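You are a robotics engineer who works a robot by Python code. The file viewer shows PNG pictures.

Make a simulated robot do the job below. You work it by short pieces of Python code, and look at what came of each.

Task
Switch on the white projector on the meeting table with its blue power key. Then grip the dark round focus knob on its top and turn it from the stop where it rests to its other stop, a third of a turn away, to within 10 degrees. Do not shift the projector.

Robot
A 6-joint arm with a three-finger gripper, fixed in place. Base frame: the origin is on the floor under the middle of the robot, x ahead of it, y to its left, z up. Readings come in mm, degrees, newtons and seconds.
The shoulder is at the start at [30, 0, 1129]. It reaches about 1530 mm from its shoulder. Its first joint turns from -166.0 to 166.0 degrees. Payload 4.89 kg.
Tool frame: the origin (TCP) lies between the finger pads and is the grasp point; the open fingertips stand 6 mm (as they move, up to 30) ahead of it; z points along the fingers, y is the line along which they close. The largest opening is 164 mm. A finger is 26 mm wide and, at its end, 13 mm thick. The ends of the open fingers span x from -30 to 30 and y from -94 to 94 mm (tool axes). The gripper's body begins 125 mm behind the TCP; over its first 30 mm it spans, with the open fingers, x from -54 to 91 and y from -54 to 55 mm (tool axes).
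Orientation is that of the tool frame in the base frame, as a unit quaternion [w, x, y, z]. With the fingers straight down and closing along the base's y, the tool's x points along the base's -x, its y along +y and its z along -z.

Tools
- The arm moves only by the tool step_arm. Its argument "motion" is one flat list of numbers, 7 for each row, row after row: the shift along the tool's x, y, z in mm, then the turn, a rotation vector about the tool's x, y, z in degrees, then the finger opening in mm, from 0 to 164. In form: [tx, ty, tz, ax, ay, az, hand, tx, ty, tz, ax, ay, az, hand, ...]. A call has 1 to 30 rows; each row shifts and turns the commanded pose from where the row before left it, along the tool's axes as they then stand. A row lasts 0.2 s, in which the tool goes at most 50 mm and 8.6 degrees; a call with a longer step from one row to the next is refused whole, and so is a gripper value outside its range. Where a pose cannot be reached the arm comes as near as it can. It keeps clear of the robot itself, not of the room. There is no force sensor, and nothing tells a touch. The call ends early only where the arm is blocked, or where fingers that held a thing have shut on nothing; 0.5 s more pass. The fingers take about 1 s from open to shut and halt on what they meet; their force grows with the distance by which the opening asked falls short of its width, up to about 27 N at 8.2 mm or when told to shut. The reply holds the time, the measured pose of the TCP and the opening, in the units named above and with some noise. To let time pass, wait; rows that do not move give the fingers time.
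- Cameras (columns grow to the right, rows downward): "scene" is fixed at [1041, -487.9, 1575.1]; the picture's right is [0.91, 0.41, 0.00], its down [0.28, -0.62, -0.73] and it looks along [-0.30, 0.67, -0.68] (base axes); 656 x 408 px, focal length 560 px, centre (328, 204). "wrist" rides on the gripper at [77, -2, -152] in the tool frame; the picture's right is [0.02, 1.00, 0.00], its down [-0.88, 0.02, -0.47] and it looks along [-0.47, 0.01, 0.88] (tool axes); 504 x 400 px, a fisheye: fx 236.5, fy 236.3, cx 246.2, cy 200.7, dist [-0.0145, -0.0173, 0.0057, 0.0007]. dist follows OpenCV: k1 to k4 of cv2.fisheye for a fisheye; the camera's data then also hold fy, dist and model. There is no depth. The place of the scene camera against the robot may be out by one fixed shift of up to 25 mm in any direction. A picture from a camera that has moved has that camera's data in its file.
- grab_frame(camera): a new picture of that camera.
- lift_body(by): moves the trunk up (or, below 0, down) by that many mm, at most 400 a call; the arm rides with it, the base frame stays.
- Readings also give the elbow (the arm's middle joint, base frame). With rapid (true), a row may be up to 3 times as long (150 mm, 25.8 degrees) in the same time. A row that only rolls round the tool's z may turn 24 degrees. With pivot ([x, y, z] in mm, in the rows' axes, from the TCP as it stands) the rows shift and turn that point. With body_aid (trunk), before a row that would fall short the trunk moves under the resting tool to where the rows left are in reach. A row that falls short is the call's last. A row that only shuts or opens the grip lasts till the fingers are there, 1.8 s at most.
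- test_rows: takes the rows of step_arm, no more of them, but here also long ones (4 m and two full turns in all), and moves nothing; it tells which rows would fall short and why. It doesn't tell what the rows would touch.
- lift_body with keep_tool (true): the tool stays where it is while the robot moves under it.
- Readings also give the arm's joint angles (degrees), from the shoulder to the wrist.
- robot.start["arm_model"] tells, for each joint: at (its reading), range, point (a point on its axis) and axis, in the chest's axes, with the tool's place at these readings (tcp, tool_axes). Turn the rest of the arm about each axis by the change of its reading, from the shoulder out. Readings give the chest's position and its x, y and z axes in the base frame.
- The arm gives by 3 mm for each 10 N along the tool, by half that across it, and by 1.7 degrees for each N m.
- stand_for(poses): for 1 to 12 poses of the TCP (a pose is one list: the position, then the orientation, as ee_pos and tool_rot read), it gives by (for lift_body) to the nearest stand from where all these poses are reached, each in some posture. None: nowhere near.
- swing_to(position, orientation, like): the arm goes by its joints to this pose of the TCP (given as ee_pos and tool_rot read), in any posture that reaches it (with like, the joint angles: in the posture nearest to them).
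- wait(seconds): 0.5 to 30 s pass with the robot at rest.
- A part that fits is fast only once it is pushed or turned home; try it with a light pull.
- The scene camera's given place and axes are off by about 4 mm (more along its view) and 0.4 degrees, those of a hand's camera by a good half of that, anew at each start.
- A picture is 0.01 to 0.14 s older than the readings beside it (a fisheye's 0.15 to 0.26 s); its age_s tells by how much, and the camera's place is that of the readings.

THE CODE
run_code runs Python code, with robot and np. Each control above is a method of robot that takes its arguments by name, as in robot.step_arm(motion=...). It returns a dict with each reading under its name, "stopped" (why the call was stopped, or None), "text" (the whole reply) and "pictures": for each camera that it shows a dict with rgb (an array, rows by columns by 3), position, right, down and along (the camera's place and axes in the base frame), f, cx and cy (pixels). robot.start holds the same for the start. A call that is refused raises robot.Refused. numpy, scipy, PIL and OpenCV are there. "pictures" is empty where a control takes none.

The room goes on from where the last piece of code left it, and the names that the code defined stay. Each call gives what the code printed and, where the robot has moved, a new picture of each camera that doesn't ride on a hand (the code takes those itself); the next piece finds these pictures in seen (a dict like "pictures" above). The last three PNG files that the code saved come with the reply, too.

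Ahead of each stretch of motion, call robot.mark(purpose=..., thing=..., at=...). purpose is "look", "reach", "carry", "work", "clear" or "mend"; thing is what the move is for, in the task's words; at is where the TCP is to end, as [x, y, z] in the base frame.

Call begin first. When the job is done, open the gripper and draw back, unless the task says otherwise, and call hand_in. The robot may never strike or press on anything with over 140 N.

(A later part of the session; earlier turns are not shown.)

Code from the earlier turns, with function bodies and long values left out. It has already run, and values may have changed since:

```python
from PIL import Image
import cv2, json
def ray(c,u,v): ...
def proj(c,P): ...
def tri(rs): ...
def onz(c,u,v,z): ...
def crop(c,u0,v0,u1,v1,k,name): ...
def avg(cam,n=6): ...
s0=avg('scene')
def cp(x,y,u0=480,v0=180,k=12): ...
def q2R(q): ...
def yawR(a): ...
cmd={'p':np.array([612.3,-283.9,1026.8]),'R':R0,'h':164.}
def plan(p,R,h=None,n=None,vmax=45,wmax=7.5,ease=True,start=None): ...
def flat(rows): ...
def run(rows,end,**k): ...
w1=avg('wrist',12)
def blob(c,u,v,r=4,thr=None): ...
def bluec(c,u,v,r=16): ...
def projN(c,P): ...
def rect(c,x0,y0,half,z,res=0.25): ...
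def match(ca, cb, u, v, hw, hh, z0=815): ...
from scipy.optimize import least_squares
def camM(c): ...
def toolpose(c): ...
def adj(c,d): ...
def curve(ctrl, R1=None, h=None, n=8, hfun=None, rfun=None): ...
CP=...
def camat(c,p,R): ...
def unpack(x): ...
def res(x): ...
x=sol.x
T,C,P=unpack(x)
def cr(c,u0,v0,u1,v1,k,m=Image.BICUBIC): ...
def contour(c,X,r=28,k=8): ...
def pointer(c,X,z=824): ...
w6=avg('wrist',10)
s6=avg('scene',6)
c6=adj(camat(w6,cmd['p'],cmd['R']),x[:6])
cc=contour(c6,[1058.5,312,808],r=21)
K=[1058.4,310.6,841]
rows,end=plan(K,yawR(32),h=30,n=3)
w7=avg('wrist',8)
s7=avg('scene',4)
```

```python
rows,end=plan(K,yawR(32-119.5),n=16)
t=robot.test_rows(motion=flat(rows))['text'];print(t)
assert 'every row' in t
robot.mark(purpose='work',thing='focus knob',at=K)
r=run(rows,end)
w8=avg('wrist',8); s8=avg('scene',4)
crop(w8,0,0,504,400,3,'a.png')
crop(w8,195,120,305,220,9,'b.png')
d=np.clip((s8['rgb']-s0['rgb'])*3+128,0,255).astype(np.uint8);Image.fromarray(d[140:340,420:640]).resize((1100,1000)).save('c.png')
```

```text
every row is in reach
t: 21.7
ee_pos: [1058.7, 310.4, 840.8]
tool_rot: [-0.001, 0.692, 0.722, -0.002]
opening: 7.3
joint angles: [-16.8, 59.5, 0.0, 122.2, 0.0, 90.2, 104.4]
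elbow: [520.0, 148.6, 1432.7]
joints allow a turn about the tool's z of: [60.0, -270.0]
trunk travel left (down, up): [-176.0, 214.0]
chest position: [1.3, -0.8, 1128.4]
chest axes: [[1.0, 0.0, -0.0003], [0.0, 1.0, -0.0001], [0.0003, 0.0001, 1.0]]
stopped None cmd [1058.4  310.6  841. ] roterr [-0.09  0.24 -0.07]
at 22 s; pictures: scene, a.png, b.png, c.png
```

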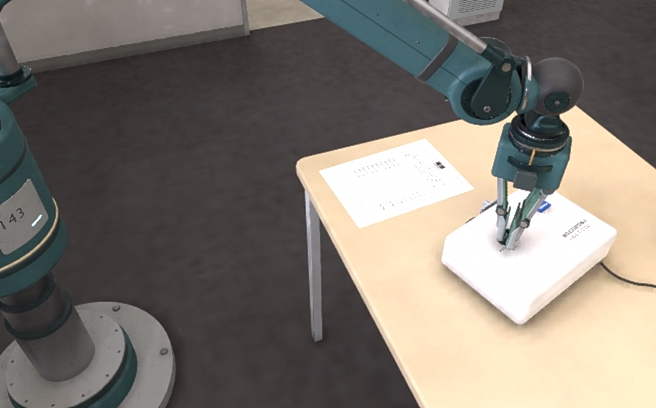

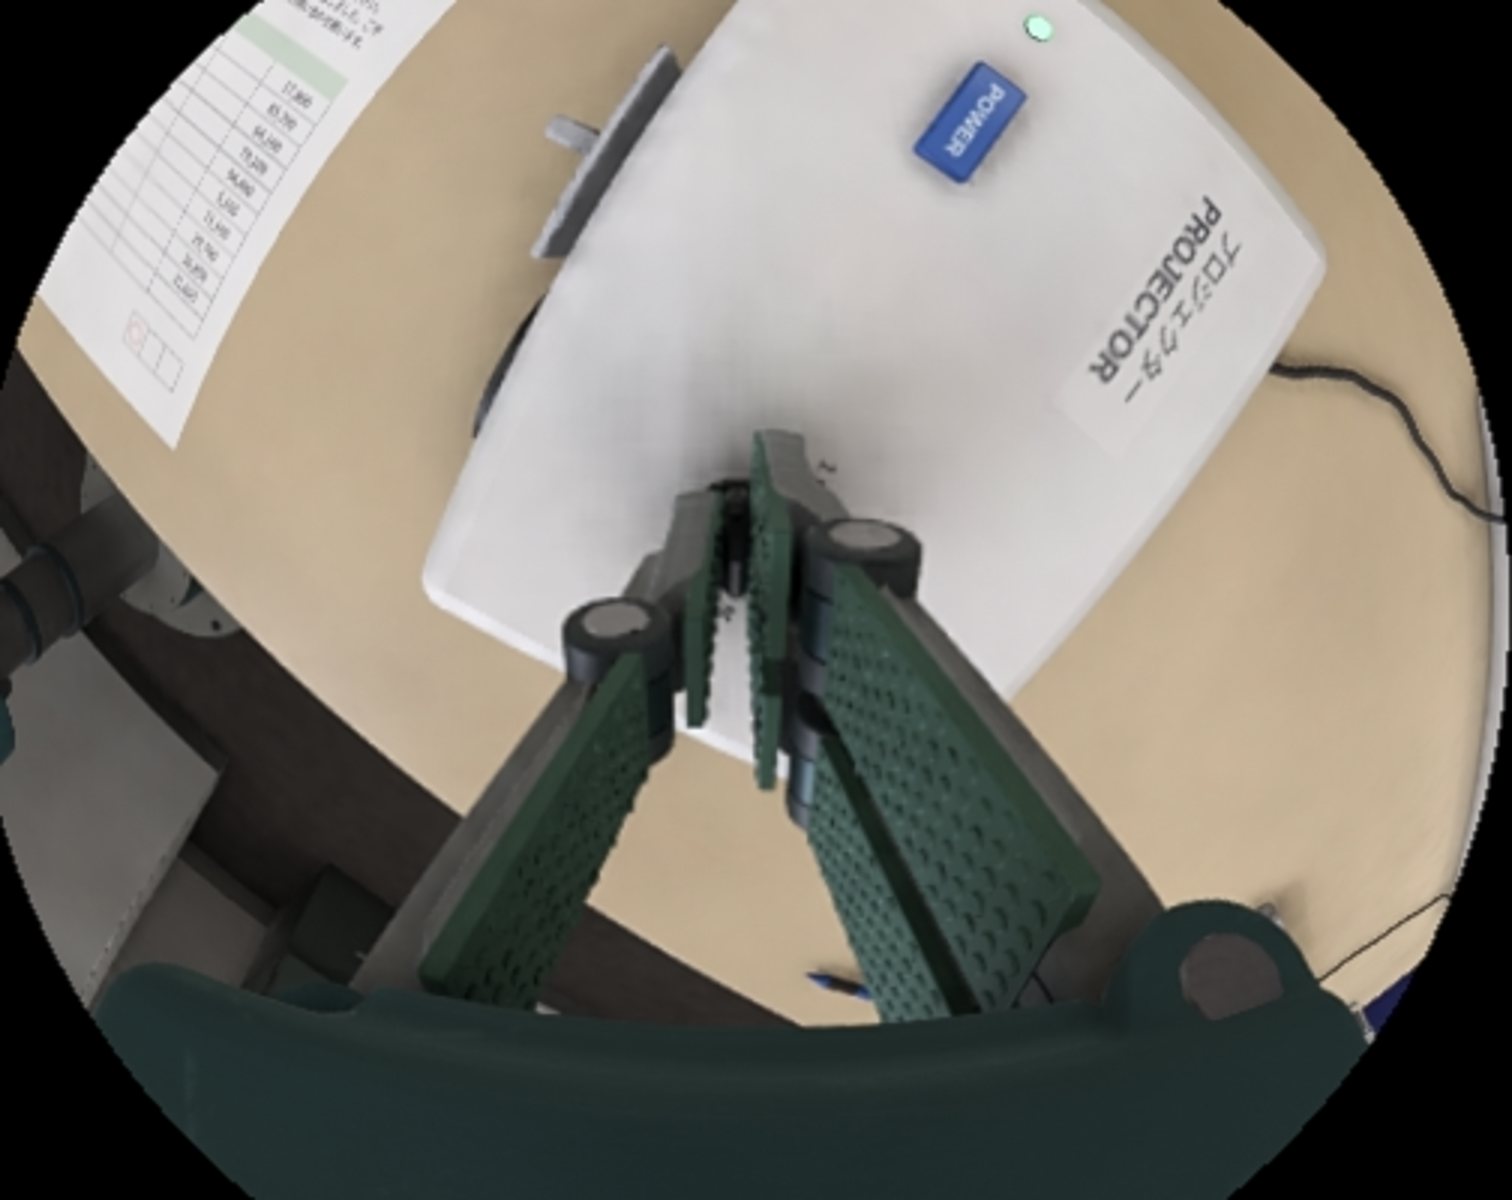

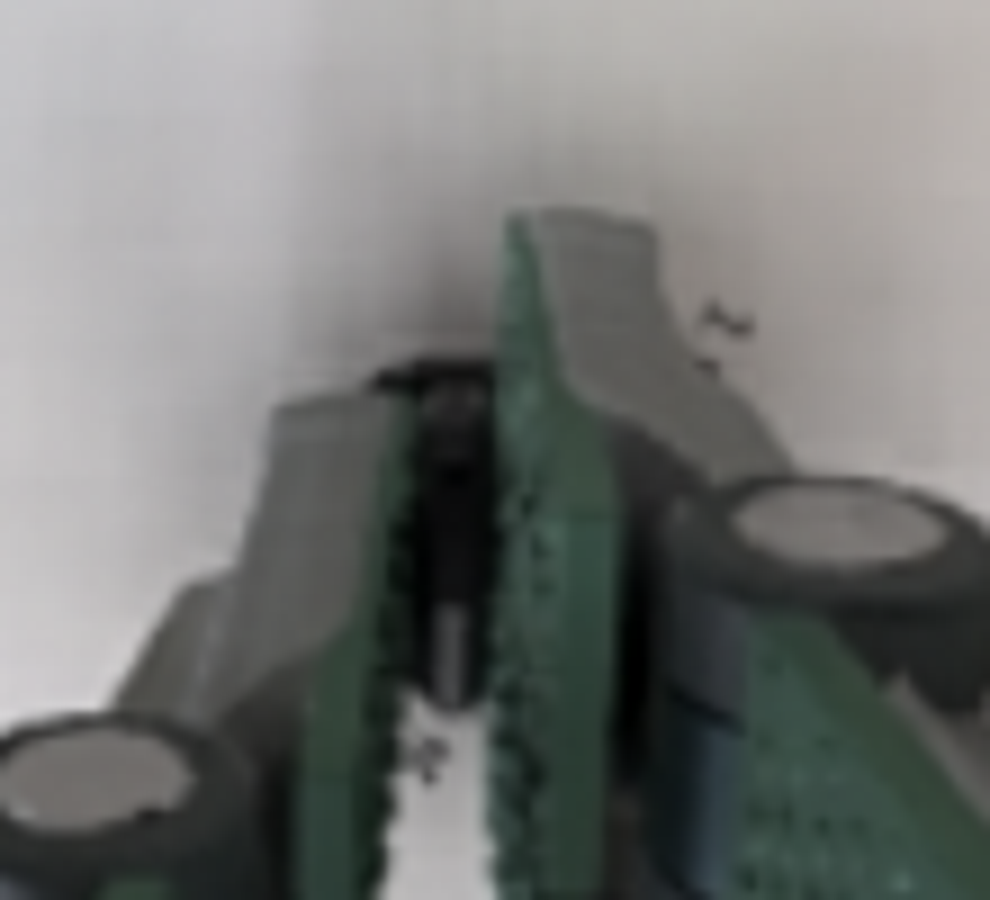

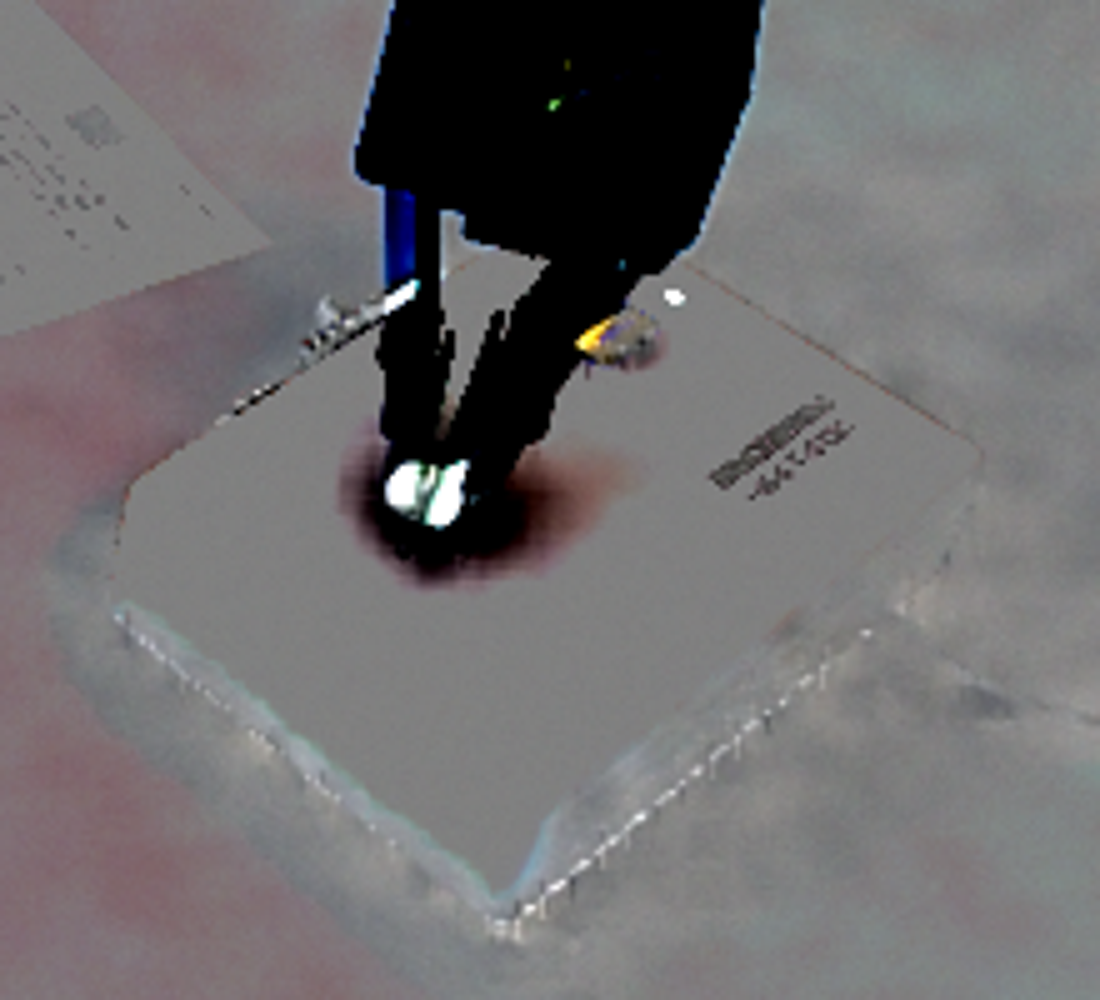

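```python
E=[1058.4,310.6,960]
robot.mark(purpose='clear',thing='focus knob',at=E)
st=dict(cmd);st['h']=36.
rows,end=plan(E,cmd['R'],h=70,n=5,start=st)
r=run([[0,0,0,0,0,0,36]]+rows,end)
w9=avg('wrist',10); s9=avg('scene',8)
c9=adj(camat(w9,cmd['p'],cmd['R']),x[:6])
pointer(c9,[1058,311])
crop(w9,0,0,504,400,3,'a.png')
c2=adj(camat(w1,*CP['w1']),x[:6])
im=np.vstack([np.hstack([rect(c,1058.4,310.6,35,824,0.125) for c in (c2,c9)]),np.hstack([rect(c,1100,350,175,803,0.625) for c in (c2,c9)])])
im=np.ascontiguousarray(np.clip(im,0,255).astype(np.uint8))
for x0,a in ((280,31.7),(840,-88.3)):
    cv2.line(im,(x0,280),(int(x0+250*np.cos(np.radians(a))),int(280-250*np.sin(np.radians(a)))),(255,0,0),1)
Image.fromarray(im).save('b.png')
Image.fromarray(np.hstack([cr(c,430,165,630,335,4) for c in (s0,s9)])).save('c.png')
print('key px',bluec(s0,542.5,206.5),bluec(s9,542.5,206.5))
```

```text
t: 24.6
ee_pos: [1056.4, 309.6, 959.8]
tool_rot: [0.0, 0.692, 0.722, 0.0]
opening: 70.1
joint angles: [-16.8, 53.1, 0.0, 114.6, 0.0, 90.0, 104.4]
elbow: [484.7, 136.1, 1484.2]
joints allow a turn about the tool's z of: [60.0, -270.0]
trunk travel left (down, up): [-176.0, 214.0]
chest position: [1.1, -0.9, 1128.4]
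chest axes: [[1.0, 0.0, -0.0001], [0.0, 1.0, 0.0], [0.0001, 0.0, 1.0]]
stopped None cmd [1058.4  310.6  960. ] roterr [ 0.    0.   -0.07]
key px (542.568326228177, 206.5227923264312) (542.3807859619791, 207.17422131401327)
at 25 s; pictures: scene, a.png, b.png, c.png
```

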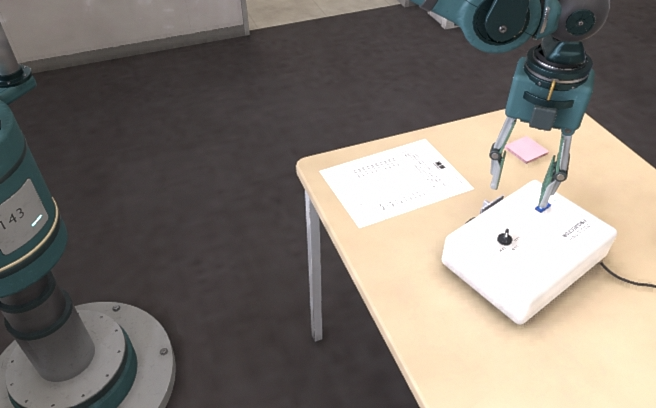

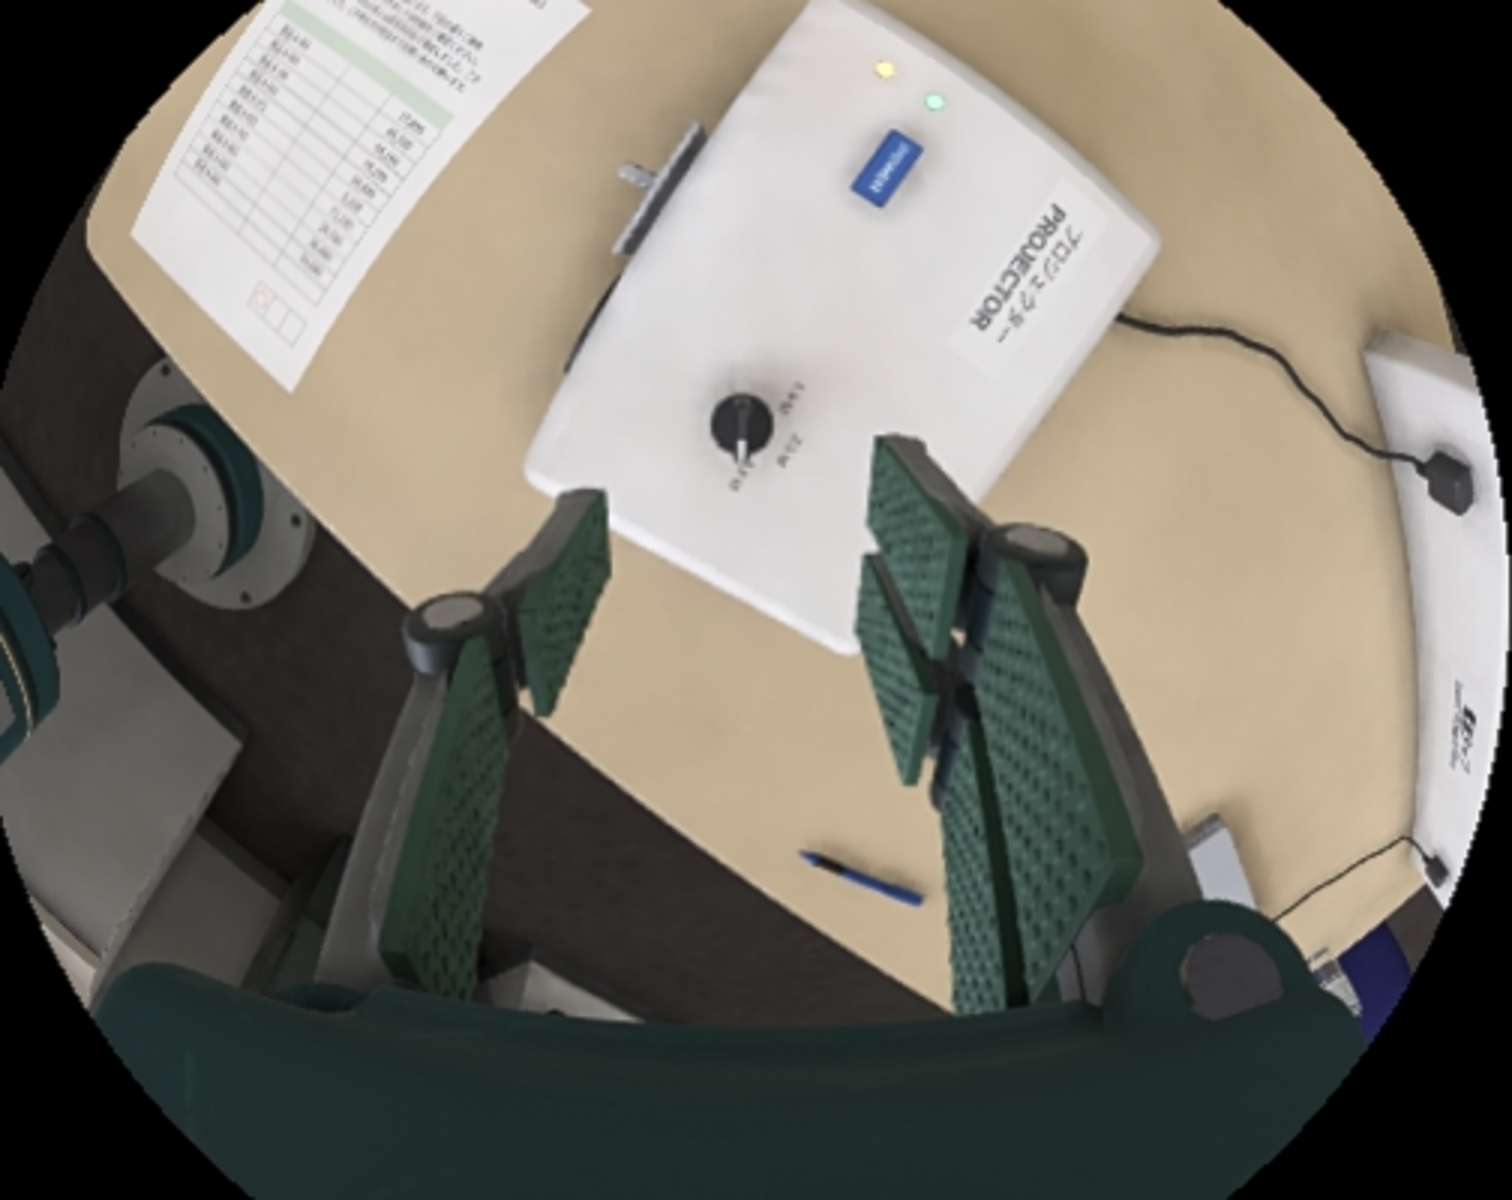

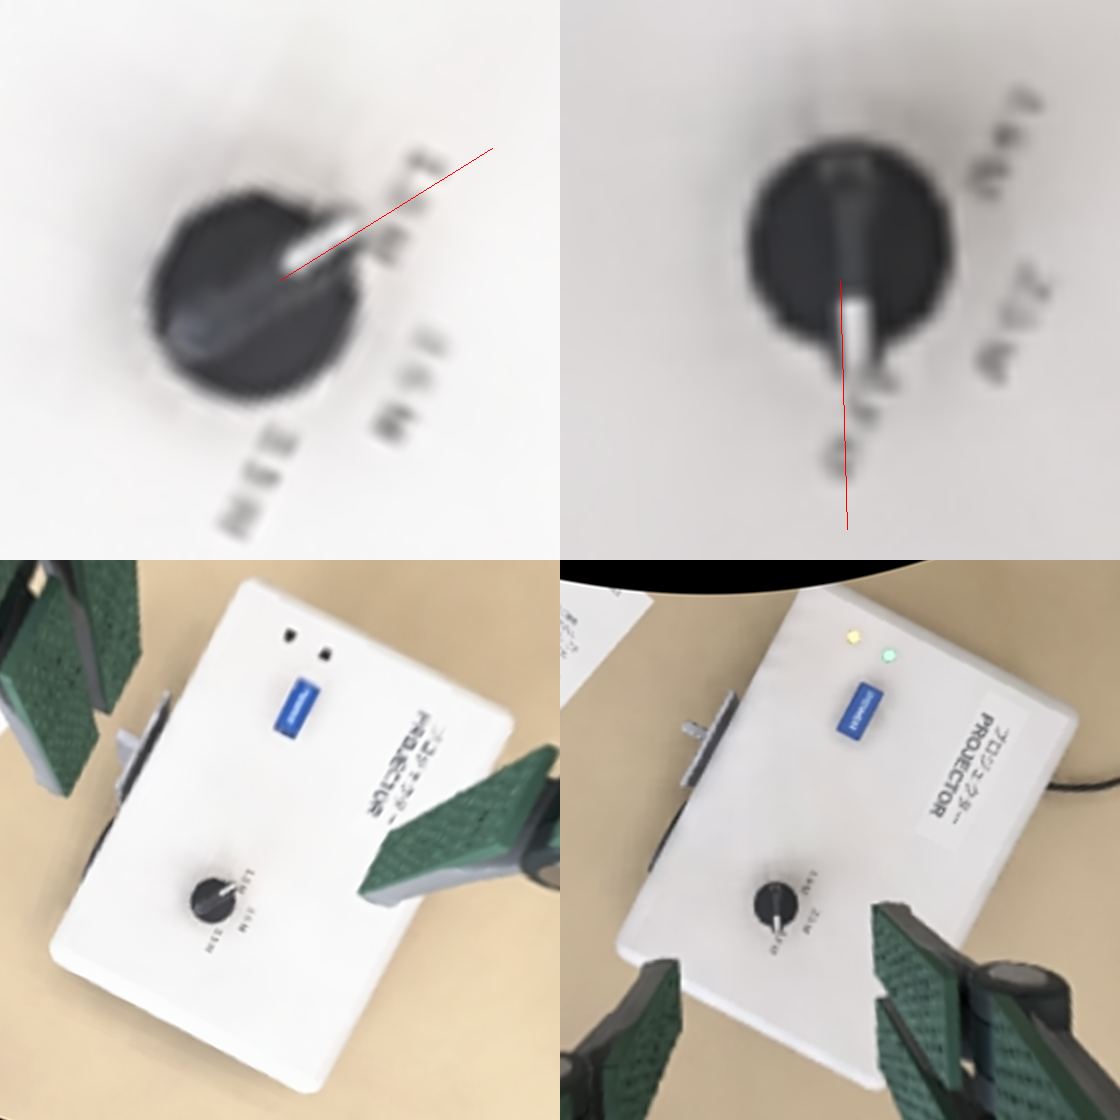

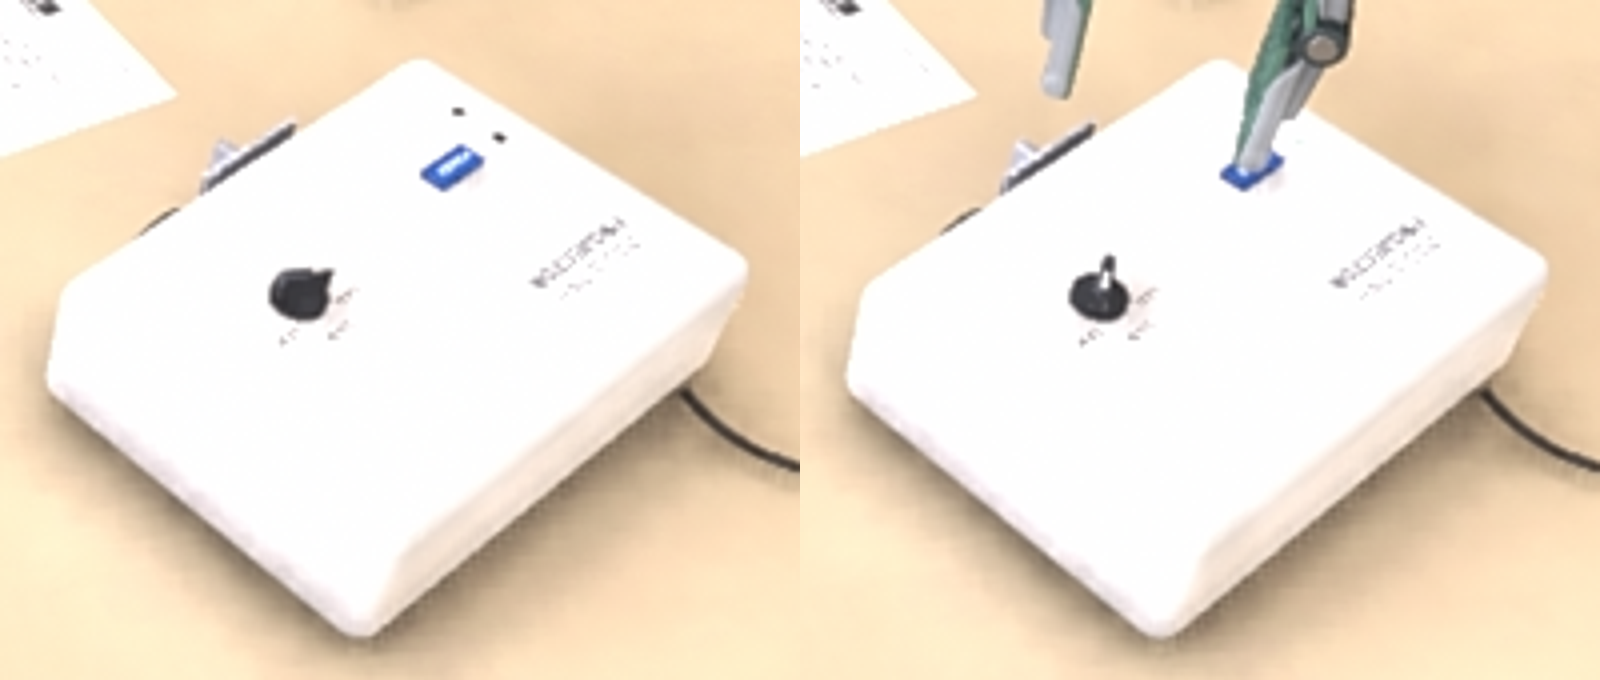

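Request:
hand_in()

```text
Handed in.
```

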